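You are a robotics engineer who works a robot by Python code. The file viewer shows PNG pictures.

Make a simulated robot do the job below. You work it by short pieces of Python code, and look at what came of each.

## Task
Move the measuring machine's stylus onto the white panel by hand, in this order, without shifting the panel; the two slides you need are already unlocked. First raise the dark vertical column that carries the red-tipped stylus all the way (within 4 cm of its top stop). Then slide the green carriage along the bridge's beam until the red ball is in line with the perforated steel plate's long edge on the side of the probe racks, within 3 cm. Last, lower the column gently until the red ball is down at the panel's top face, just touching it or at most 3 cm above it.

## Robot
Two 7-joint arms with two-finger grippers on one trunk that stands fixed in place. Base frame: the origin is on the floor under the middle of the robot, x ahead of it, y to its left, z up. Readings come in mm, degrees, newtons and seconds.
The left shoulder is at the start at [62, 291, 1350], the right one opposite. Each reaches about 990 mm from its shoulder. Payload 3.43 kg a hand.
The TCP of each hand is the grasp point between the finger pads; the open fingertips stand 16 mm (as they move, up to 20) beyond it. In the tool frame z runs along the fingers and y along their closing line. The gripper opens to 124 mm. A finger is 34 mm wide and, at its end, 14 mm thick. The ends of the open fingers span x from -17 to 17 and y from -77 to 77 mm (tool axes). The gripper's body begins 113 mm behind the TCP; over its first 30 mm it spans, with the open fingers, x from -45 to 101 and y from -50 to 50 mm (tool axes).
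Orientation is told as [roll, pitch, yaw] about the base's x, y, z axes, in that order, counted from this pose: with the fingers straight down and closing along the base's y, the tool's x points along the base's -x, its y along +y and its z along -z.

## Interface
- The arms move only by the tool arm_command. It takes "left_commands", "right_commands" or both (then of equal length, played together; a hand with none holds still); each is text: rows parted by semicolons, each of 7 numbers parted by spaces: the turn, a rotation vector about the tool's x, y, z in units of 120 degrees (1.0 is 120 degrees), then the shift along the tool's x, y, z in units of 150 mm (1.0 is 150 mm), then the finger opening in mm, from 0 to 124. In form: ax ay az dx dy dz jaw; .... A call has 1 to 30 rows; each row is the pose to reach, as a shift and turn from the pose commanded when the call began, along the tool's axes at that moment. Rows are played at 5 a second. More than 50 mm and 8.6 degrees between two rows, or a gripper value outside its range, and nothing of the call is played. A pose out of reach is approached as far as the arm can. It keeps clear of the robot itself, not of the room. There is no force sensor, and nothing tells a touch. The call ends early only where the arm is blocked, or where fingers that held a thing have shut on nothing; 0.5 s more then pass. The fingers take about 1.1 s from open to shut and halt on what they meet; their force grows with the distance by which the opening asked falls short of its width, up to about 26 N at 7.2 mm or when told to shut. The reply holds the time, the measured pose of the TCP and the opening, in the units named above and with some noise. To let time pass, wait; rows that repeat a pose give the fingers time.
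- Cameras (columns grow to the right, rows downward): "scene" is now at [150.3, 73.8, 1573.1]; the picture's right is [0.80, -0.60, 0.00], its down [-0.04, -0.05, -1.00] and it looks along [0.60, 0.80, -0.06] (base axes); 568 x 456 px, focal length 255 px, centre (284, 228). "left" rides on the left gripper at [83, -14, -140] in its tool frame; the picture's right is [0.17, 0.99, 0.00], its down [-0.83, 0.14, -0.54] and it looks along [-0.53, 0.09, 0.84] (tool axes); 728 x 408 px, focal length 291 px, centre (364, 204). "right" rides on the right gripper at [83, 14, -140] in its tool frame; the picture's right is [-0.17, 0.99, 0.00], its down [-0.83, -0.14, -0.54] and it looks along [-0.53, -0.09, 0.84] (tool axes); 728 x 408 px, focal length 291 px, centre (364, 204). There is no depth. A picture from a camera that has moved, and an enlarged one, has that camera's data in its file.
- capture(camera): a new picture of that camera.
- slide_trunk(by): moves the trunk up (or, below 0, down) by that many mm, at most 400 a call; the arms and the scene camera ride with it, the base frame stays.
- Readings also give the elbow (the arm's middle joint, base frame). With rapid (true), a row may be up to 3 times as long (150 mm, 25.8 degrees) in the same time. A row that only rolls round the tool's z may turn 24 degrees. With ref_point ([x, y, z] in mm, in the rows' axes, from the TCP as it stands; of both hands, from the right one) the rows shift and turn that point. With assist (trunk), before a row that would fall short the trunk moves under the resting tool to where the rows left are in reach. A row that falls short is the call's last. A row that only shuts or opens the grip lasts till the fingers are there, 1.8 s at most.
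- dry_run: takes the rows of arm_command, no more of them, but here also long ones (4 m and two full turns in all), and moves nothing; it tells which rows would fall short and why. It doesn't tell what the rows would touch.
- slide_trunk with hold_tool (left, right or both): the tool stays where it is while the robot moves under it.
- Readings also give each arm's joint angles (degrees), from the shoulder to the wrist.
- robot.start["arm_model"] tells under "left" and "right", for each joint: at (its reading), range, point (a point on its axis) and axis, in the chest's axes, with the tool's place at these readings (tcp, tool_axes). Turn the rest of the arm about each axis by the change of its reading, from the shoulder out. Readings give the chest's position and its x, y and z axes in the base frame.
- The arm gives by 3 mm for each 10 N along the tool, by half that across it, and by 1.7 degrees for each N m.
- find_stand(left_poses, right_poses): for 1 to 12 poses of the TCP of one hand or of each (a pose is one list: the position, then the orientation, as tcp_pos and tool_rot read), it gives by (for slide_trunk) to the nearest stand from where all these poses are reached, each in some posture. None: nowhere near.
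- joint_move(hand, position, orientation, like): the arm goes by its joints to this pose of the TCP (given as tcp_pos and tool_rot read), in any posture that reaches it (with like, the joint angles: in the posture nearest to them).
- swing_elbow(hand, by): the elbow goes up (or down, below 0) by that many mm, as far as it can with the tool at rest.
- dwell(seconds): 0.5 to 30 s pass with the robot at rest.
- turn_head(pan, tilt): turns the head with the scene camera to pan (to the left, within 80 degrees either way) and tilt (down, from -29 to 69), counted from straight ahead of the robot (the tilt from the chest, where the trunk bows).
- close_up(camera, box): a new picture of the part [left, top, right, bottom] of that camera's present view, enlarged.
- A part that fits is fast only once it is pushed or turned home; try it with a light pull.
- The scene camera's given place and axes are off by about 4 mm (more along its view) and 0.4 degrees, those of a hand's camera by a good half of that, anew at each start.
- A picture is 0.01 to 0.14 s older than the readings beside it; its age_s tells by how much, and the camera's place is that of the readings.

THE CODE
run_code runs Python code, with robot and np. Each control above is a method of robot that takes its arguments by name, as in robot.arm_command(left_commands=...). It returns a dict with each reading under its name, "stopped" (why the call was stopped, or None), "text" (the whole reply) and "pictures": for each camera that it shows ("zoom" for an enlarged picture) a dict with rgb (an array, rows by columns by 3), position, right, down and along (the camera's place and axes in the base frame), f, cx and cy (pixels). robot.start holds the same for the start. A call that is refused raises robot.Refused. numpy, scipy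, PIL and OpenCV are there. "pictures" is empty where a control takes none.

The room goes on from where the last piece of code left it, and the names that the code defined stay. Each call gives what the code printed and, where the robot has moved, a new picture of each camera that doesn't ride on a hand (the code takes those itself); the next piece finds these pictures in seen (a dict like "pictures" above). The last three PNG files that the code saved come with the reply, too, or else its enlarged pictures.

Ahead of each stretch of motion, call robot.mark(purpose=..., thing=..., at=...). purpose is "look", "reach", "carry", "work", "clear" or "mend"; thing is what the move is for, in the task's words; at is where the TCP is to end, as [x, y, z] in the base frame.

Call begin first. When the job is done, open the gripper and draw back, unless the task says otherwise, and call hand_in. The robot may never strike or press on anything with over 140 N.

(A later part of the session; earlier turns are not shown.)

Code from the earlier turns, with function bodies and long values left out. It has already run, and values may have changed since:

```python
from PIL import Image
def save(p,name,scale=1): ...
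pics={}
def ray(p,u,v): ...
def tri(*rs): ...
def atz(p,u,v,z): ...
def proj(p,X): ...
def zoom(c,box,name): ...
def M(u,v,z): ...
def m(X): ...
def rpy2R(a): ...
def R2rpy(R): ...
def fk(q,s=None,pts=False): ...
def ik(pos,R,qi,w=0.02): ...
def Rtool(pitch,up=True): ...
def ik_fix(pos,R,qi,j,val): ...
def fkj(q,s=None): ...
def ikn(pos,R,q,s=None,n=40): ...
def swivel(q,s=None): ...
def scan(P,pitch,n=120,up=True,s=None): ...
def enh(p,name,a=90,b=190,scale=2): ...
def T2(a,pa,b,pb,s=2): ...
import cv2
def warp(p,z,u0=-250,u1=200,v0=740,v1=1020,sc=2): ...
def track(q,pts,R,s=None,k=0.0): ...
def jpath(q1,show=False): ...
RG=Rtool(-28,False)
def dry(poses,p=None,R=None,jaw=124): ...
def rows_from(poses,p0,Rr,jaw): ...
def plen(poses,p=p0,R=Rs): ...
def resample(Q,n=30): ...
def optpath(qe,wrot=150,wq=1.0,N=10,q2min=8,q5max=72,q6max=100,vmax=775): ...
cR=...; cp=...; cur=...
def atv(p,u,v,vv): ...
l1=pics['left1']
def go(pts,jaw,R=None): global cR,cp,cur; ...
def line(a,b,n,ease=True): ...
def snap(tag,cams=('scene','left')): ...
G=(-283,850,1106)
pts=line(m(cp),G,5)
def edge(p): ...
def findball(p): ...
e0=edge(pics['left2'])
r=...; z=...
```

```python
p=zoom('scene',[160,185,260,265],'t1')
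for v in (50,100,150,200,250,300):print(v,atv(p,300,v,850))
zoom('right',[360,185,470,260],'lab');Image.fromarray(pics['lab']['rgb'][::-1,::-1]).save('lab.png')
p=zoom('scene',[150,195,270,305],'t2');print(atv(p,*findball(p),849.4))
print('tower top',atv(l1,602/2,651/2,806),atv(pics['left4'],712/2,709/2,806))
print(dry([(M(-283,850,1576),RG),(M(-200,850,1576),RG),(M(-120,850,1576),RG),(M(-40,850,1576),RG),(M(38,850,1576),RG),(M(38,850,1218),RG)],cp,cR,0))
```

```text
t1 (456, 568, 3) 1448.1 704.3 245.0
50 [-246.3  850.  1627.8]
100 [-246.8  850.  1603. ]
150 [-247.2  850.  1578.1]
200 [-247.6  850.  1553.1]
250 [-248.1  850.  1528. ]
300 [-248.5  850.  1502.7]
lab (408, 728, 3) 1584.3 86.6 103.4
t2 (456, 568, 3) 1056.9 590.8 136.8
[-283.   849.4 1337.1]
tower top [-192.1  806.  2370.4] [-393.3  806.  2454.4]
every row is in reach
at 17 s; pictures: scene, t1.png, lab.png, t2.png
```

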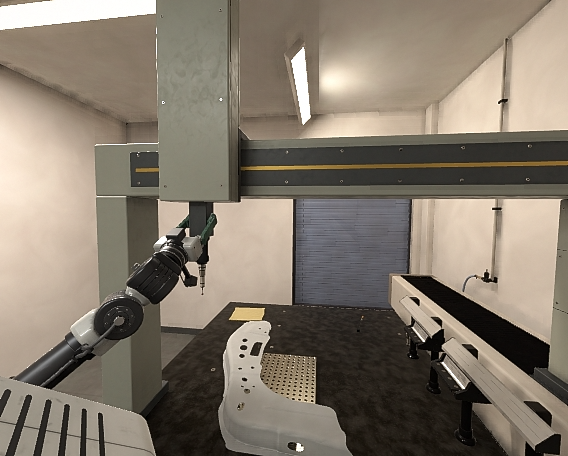

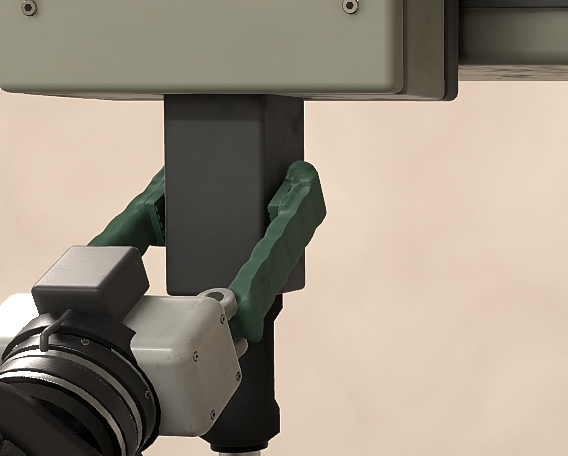

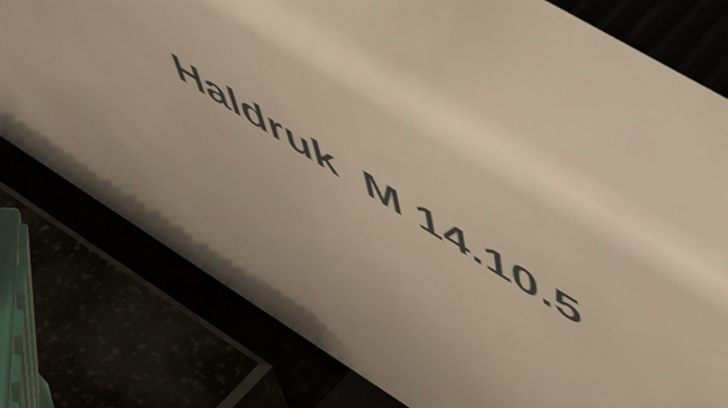

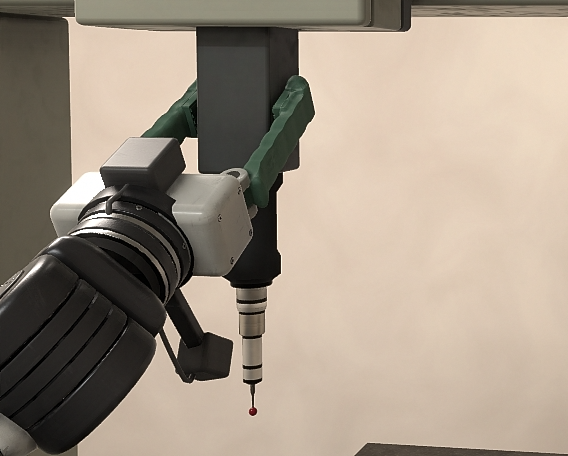

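```python
robot.mark(purpose='work',thing='dark vertical column',at=[float(x) for x in M(-283,850,1570)])
r=go(line((-283,850,1546),(-283,850,1570),3,False),0)
p=robot.capture(camera='left')['pictures']['left'];print(edge(p)-e0);save(p,'left5.png',2)
p=zoom('scene',[150,195,270,305],'t3');print(atv(p,*findball(p),849.4))
p=zoom('scene',[160,185,260,265],'t4')
```

```text
stopped None t 18.2 cmd [-283.  850. 1570.] meas [-282.6  851.1 1558.3] rot [179.7, -62.8, -134.7] gap 52.3 q [-16.0, 61.5, 75.3, 122.7, 3.5, -43.8, 55.9]
[-6.9 -7.  -7. ]
t3 (456, 568, 3) 1056.9 590.8 136.8
[-283.   849.4 1346.4]
t4 (456, 568, 3) 1448.1 704.3 245.0
at 18 s; pictures: scene, left5.png, t3.png, t4.png
```

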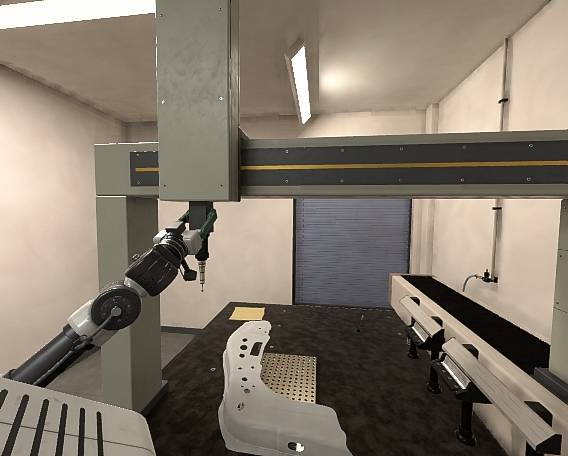

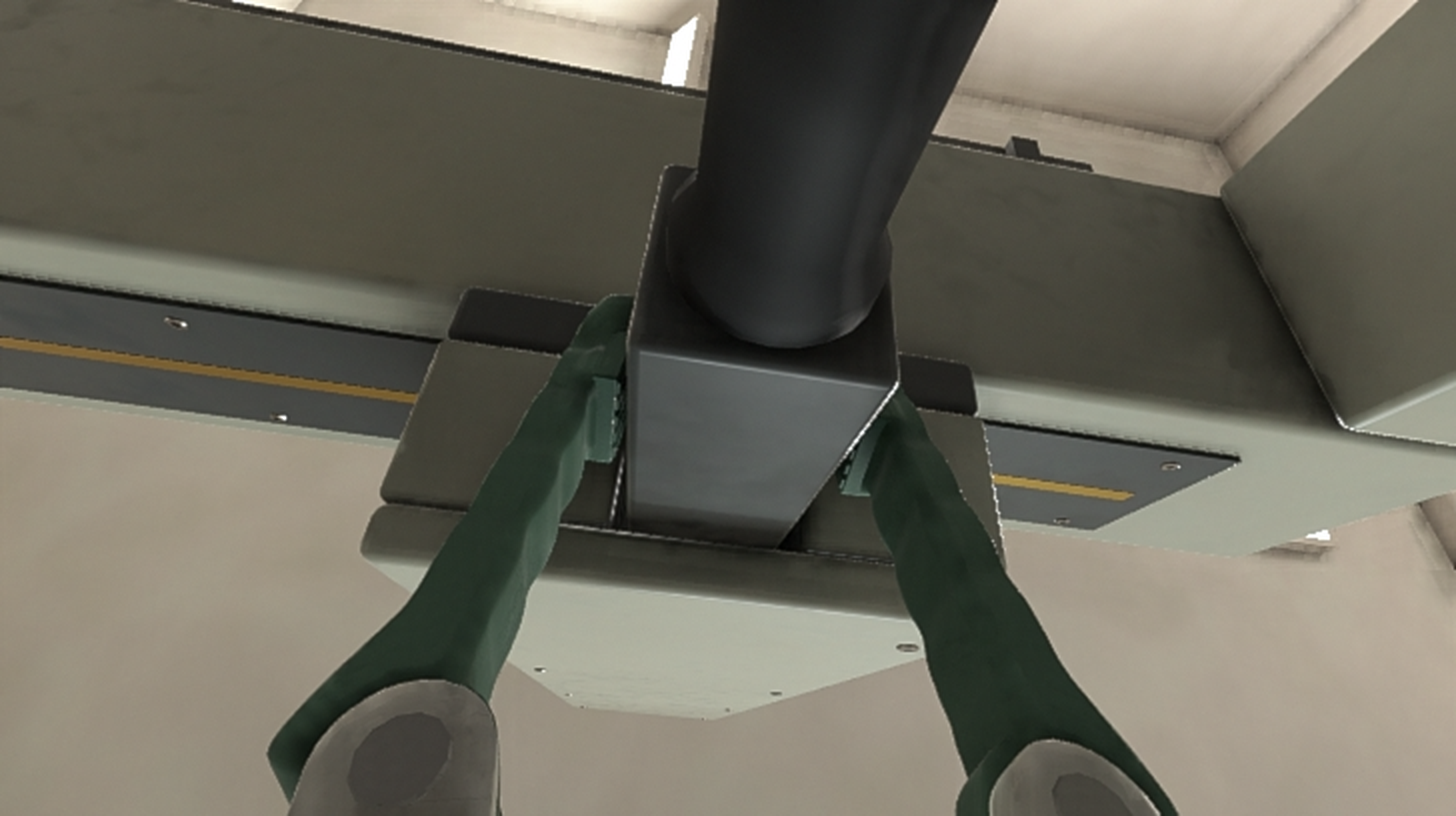

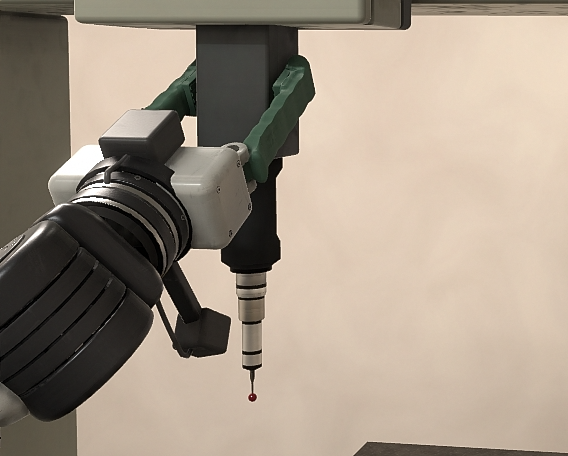

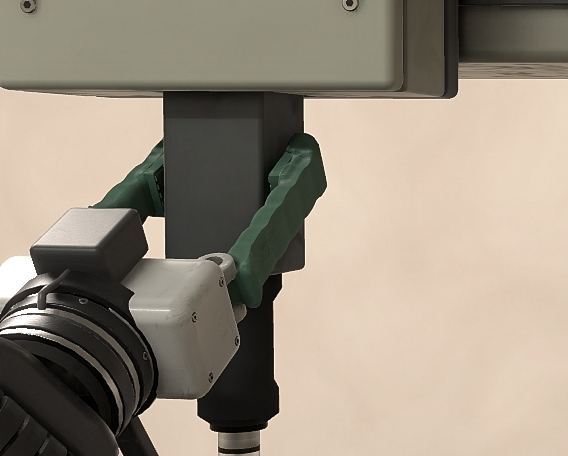

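```python
pts=[np.array([-283,850,1558.])]+line((-283,850,1550),(42,850.5,1548),20)
t=dry([(M(*p),RG) for p in pts]+[(M(42,850.5,z),RG) for z in (1500,1450,1400,1350,1300,1260,1222)],cp,cR,0);print(t)
if t.startswith('every'):
    robot.mark(purpose='work',thing='green carriage',at=[float(x) for x in M(*pts[-1])])
    r=go(pts,0);print(r['text'])
    snap('6');print(edge(pics['left6'])-e0)
    p=zoom('scene',[255,195,375,305],'t5');b=findball(p);print(b and atv(p,*b,849.4))
```

```text
every row is in reach
stopped None t 25.2 cmd [  42.   850.5 1548. ] meas [  44.1  850.3 1547.2] rot [-179.8, -61.8, -134.7] gap 52.3 q [69.4, 15.1, -0.1, 114.9, 45.1, -35.6, -37.5]
t: 25.2
left_tcp_pos: [632.4, 570.1, 1547.2]
left_tool_rot: [-179.8, -61.8, -134.7]
left_finger_gap: 52.3
left_joint angles: [69.4, 15.1, -0.1, 114.9, 45.1, -35.6, -37.5]
left_elbow: [354.8, 390.3, 1119.6]
right_tcp_pos: [440.5, -292.7, 1323.1]
right_tool_rot: [0.1, 0.0, 0.0]
right_finger_gap: 123.7
right_joint angles: [0.1, 146.7, 49.1, 114.6, -72.2, 49.3, 158.7]
right_elbow: [207.1, -481.6, 1650.8]
left joints allow a turn about the tool's z of: [150.0, -140.0]
trunk travel left (down, up): [-501.0, 90.0]
chest position: [43.7, -0.7, 1357.6]
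chest axes: [[0.9232, 0.0002, -0.3842], [0.0001, 1.0, 0.0006], [0.3842, -0.0005, 0.9232]]
head pan, tilt: [53.0, 3.4]
[-6.5 -6.9 -7. ]
t5 (456, 568, 3) 1056.9 155.5 136.8
None
at 25 s; pictures: scene, scene6.png, left6.png, t5.png
```

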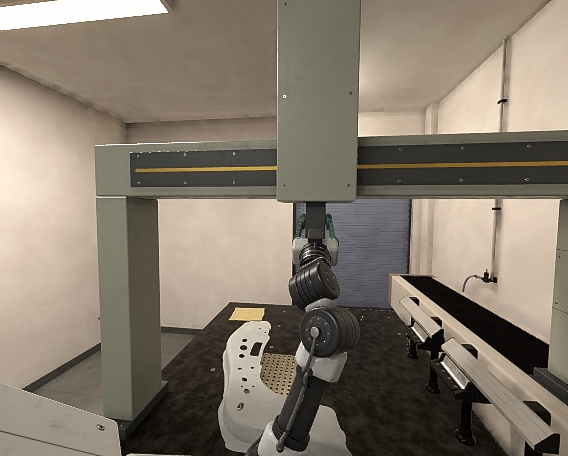

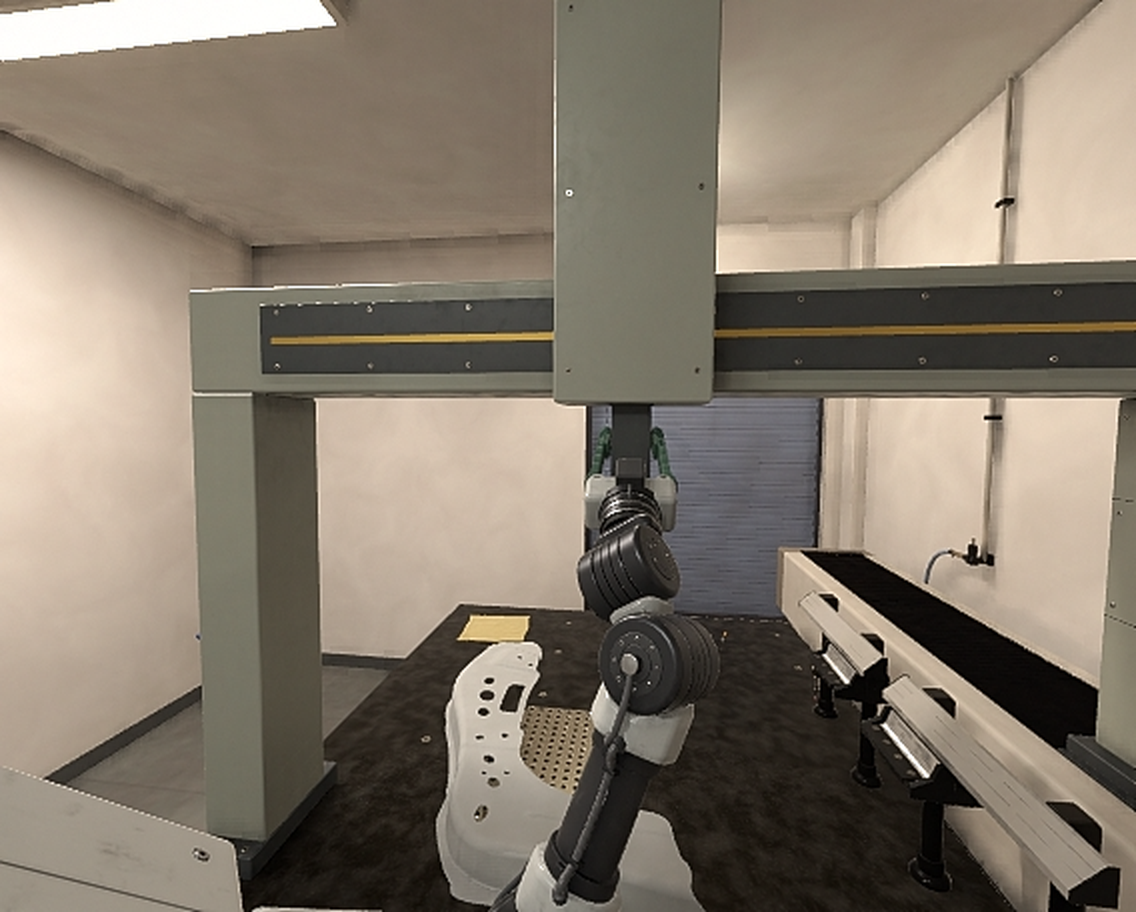

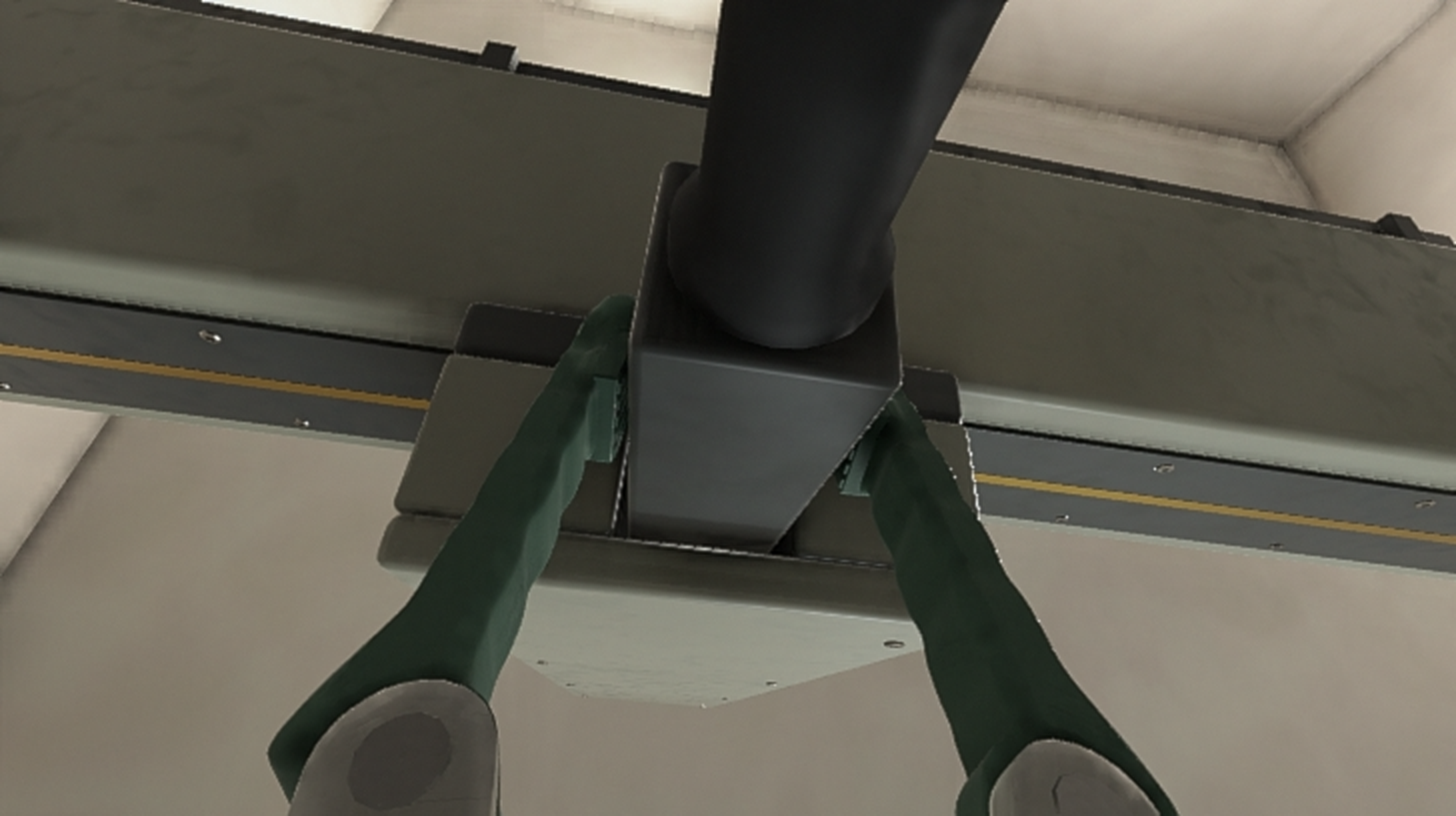

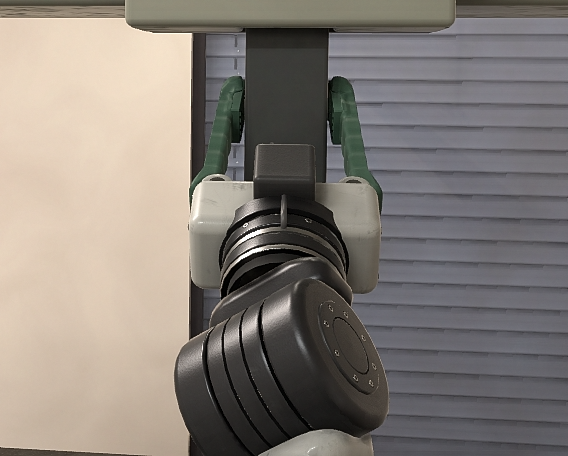

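```python
print('column u',atv(pics['t5'],287,60,824),'plate edge',m(atz(pics['ps1'],637/2,285/2,850)))
def foot(p):return atv(p,380.5,edge(p)[1],826)[2]
f2=foot(pics['left2']);f6=foot(pics['left6']);print('foot',f2,f6,'below tcp',1103.5-f2,1547.2-f6)
ballz=901+f6-f2;zt=round(1547.2-(ballz-1016));print('ball z',ballz,'target tcp',zt)
assert 1218<zt<1232
ts=np.linspace(0,1,27)[1:];s=6*ts**2-8*ts**3+3*ts**4;s=.88*s+.12*ts
pts=[(42,850.3,1548+(zt-1548)*x) for x in s]
t=dry([(M(*p),RG) for p in pts],cp,cR,0);print(t)
if t.startswith('every'):
    robot.mark(purpose='work',thing='dark vertical column',at=[float(x) for x in M(*pts[-1])])
    r=go(pts,0)
    snap('7');print(edge(pics['left7'])-e0,'ball z',901+foot(pics['left7'])-f2)
    p=zoom('scene',[250,330,390,456],'t6')
```

```text
column u [  44.9  824.  1582.5] plate edge [  43.2 1094.1  850. ]
foot 1059.723152002643 1497.7125224672882 below tcp 43.77684799735698 49.487477532711864
ball z 1338.9893704646452 target tcp 1224
every row is in reach
stopped None t 30.7 cmd [  42.   850.3 1224. ] meas [  42.4  851.4 1224.3] rot [179.7, -61.6, -135.1] gap 52.3 q [33.4, 12.5, 0.5, 103.9, 42.3, 1.8, -8.1]
[-6.5 -6.3 -6.2] ball z 1016.8447780283846
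t6 (456, 568, 3) 922.7 153.7 -369.1
at 31 s; pictures: scene, scene7.png, left7.png, t6.png
```

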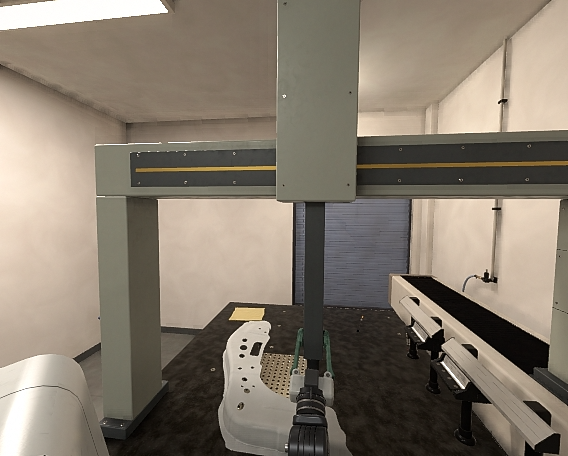

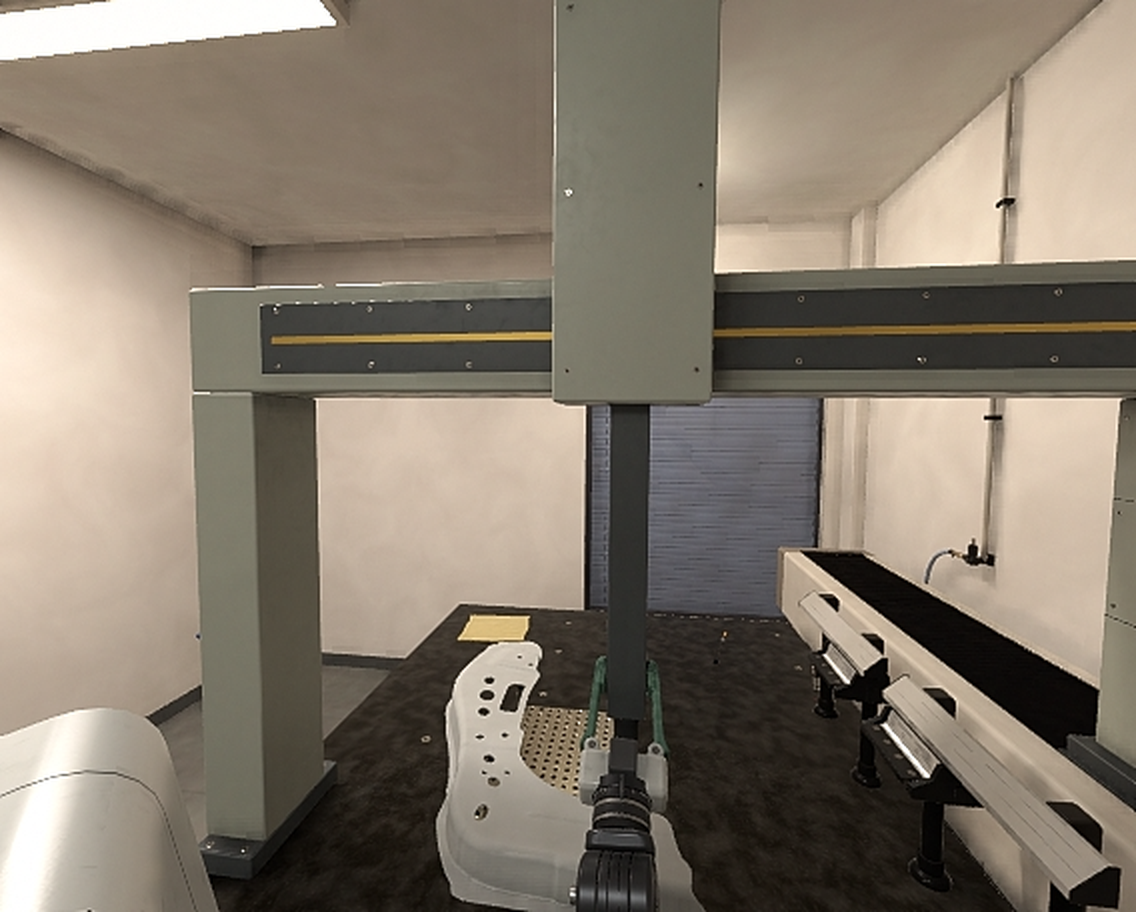

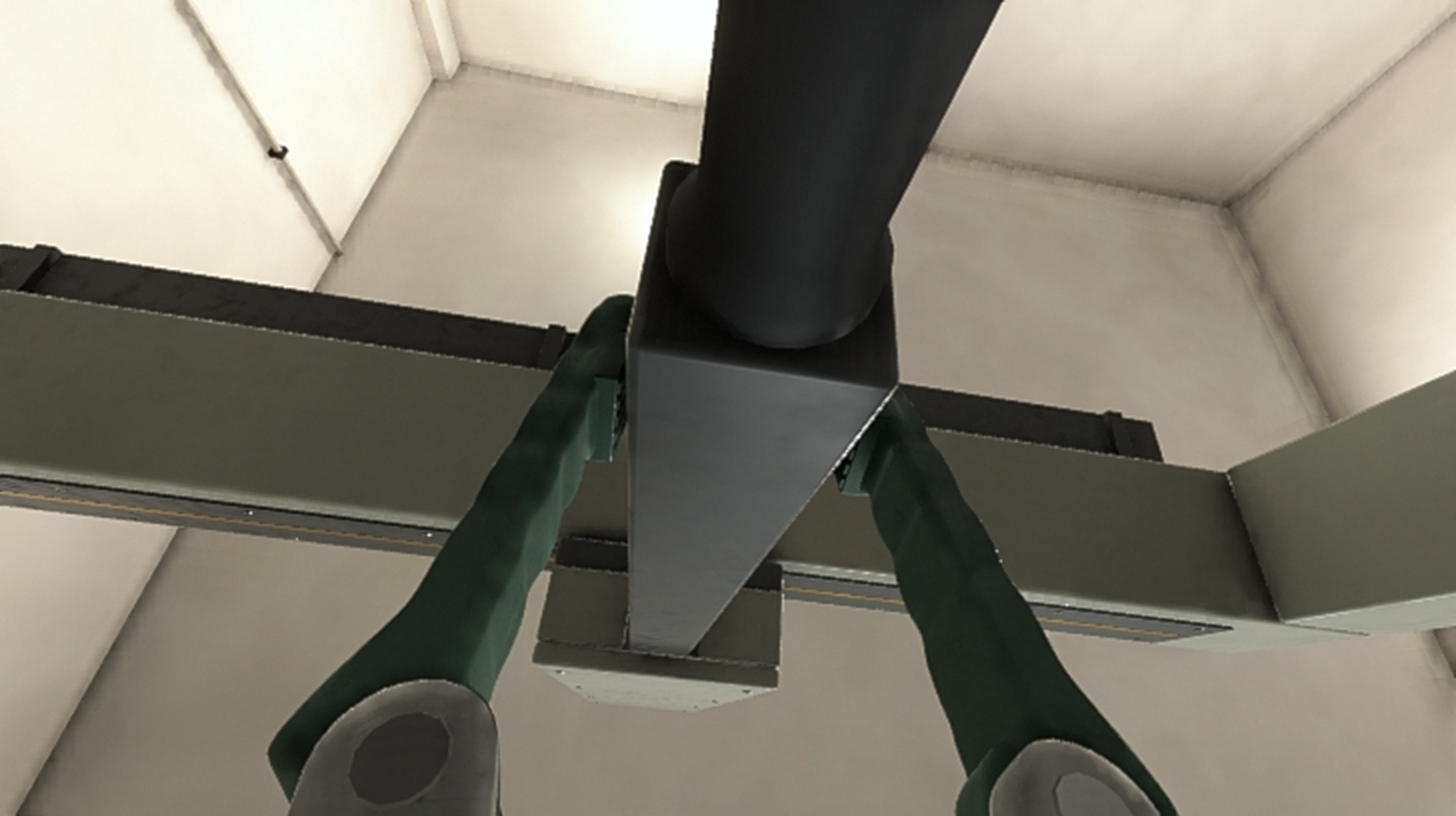

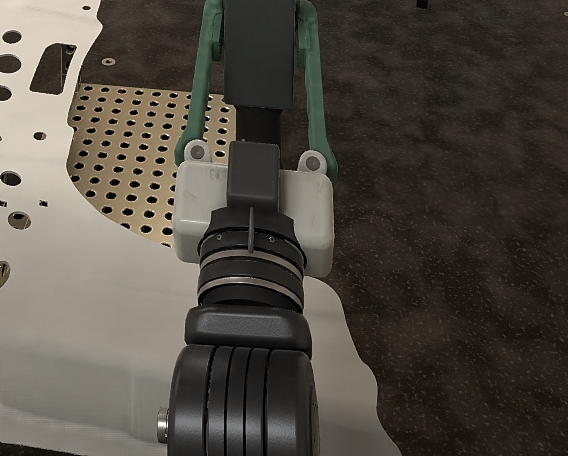

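```python
rise=atv(pics['t6'],260,108,826)[2]-atv(pics['c4'],230,184,826)[2];print('rise by scene camera',rise)
a=m(cp)
B=np.array([a,a+[0,-135,0],a+[-30,-135,0],a+[-170,-135,0]])
ts=np.linspace(0,1,11)[1:];ts=.5*ts+.5*(3*ts**2-2*ts**3)
pts=[a]+[(1-t)**3*B[0]+3*t*(1-t)**2*B[1]+3*t*t*(1-t)*B[2]+t**3*B[3] for t in ts]
print(np.array(pts))
t=dry([(M(*p),RG) for p in pts],cp,cR,124);print(t)
if t.startswith('every') and 108<rise<124:
    robot.mark(purpose='clear',thing='dark vertical column',at=[float(x) for x in M(*pts[-1])])
    r=go(pts,[95]+[124]*10)
    p=zoom('scene',[262,385,357,456],'fin1');b=findball(p);print('ball',b and atv(p,*b,849.4),'start',atv(pics['c1'],*findball(pics['c1']),849.4))
    zoom('scene',[170,300,370,456],'fin2')
```

```text
rise by scene camera 111.46605495697031
[[  42.   850.3 1224. ]
 [  41.6  826.  1224. ]
 [  39.6  797.6 1224. ]
 [  34.6  770.4 1224. ]
 [  25.   748.1 1224. ]
 [   9.5  732.2 1224. ]
 [ -12.5  722.5 1224. ]
 [ -40.2  717.6 1224. ]
 [ -71.5  715.8 1224. ]
 [-102.5  715.3 1224. ]
 [-128.   715.3 1224. ]]
every row is in reach
stopped None t 33.8 cmd [-128.   715.3 1224. ] meas [-127.3  715.3 1225.4] rot [179.5, -62.2, -134.9] gap 123.8 q [-1.2, 17.5, 9.3, 134.0, 46.5, -1.3, -1.8]
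fin1 (456, 568, 3) 1524.3 131.5 -907.2
ball [  38.   849.4 1010.1] start [-284.6  849.4  897.5]
fin2 (456, 568, 3) 724.1 323.8 -191.5
at 34 s; pictures: scene, fin1.png, fin2.png
```

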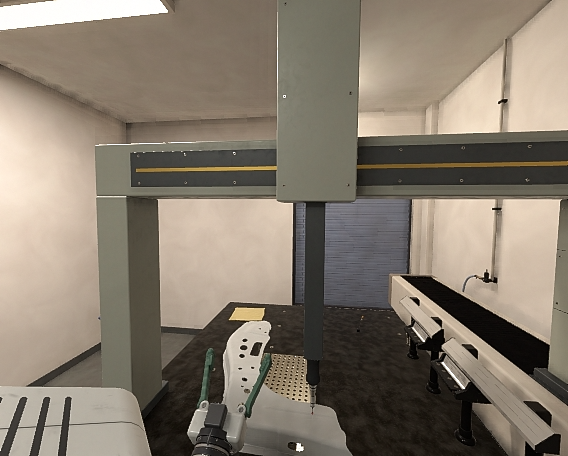

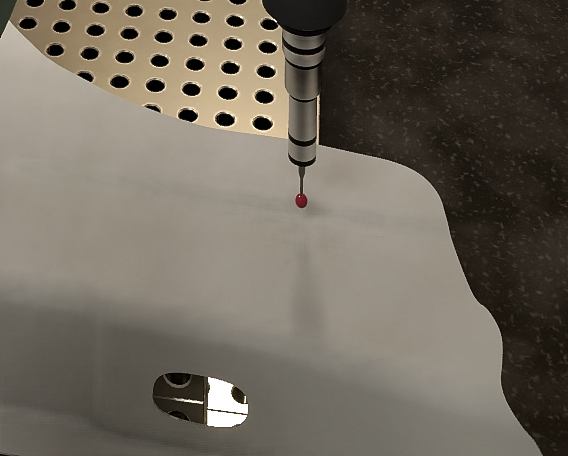

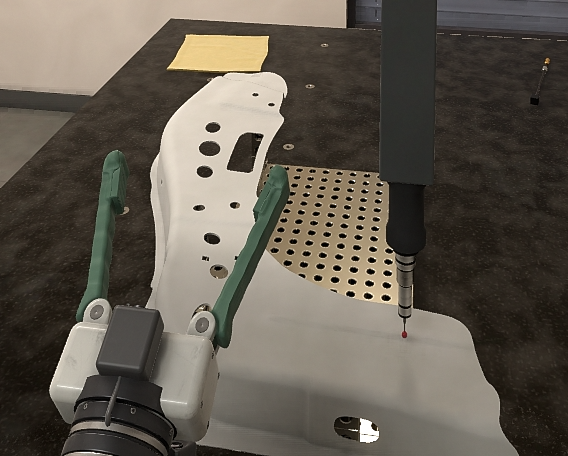

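Request:
hand_in()

```text
Handed in.
```

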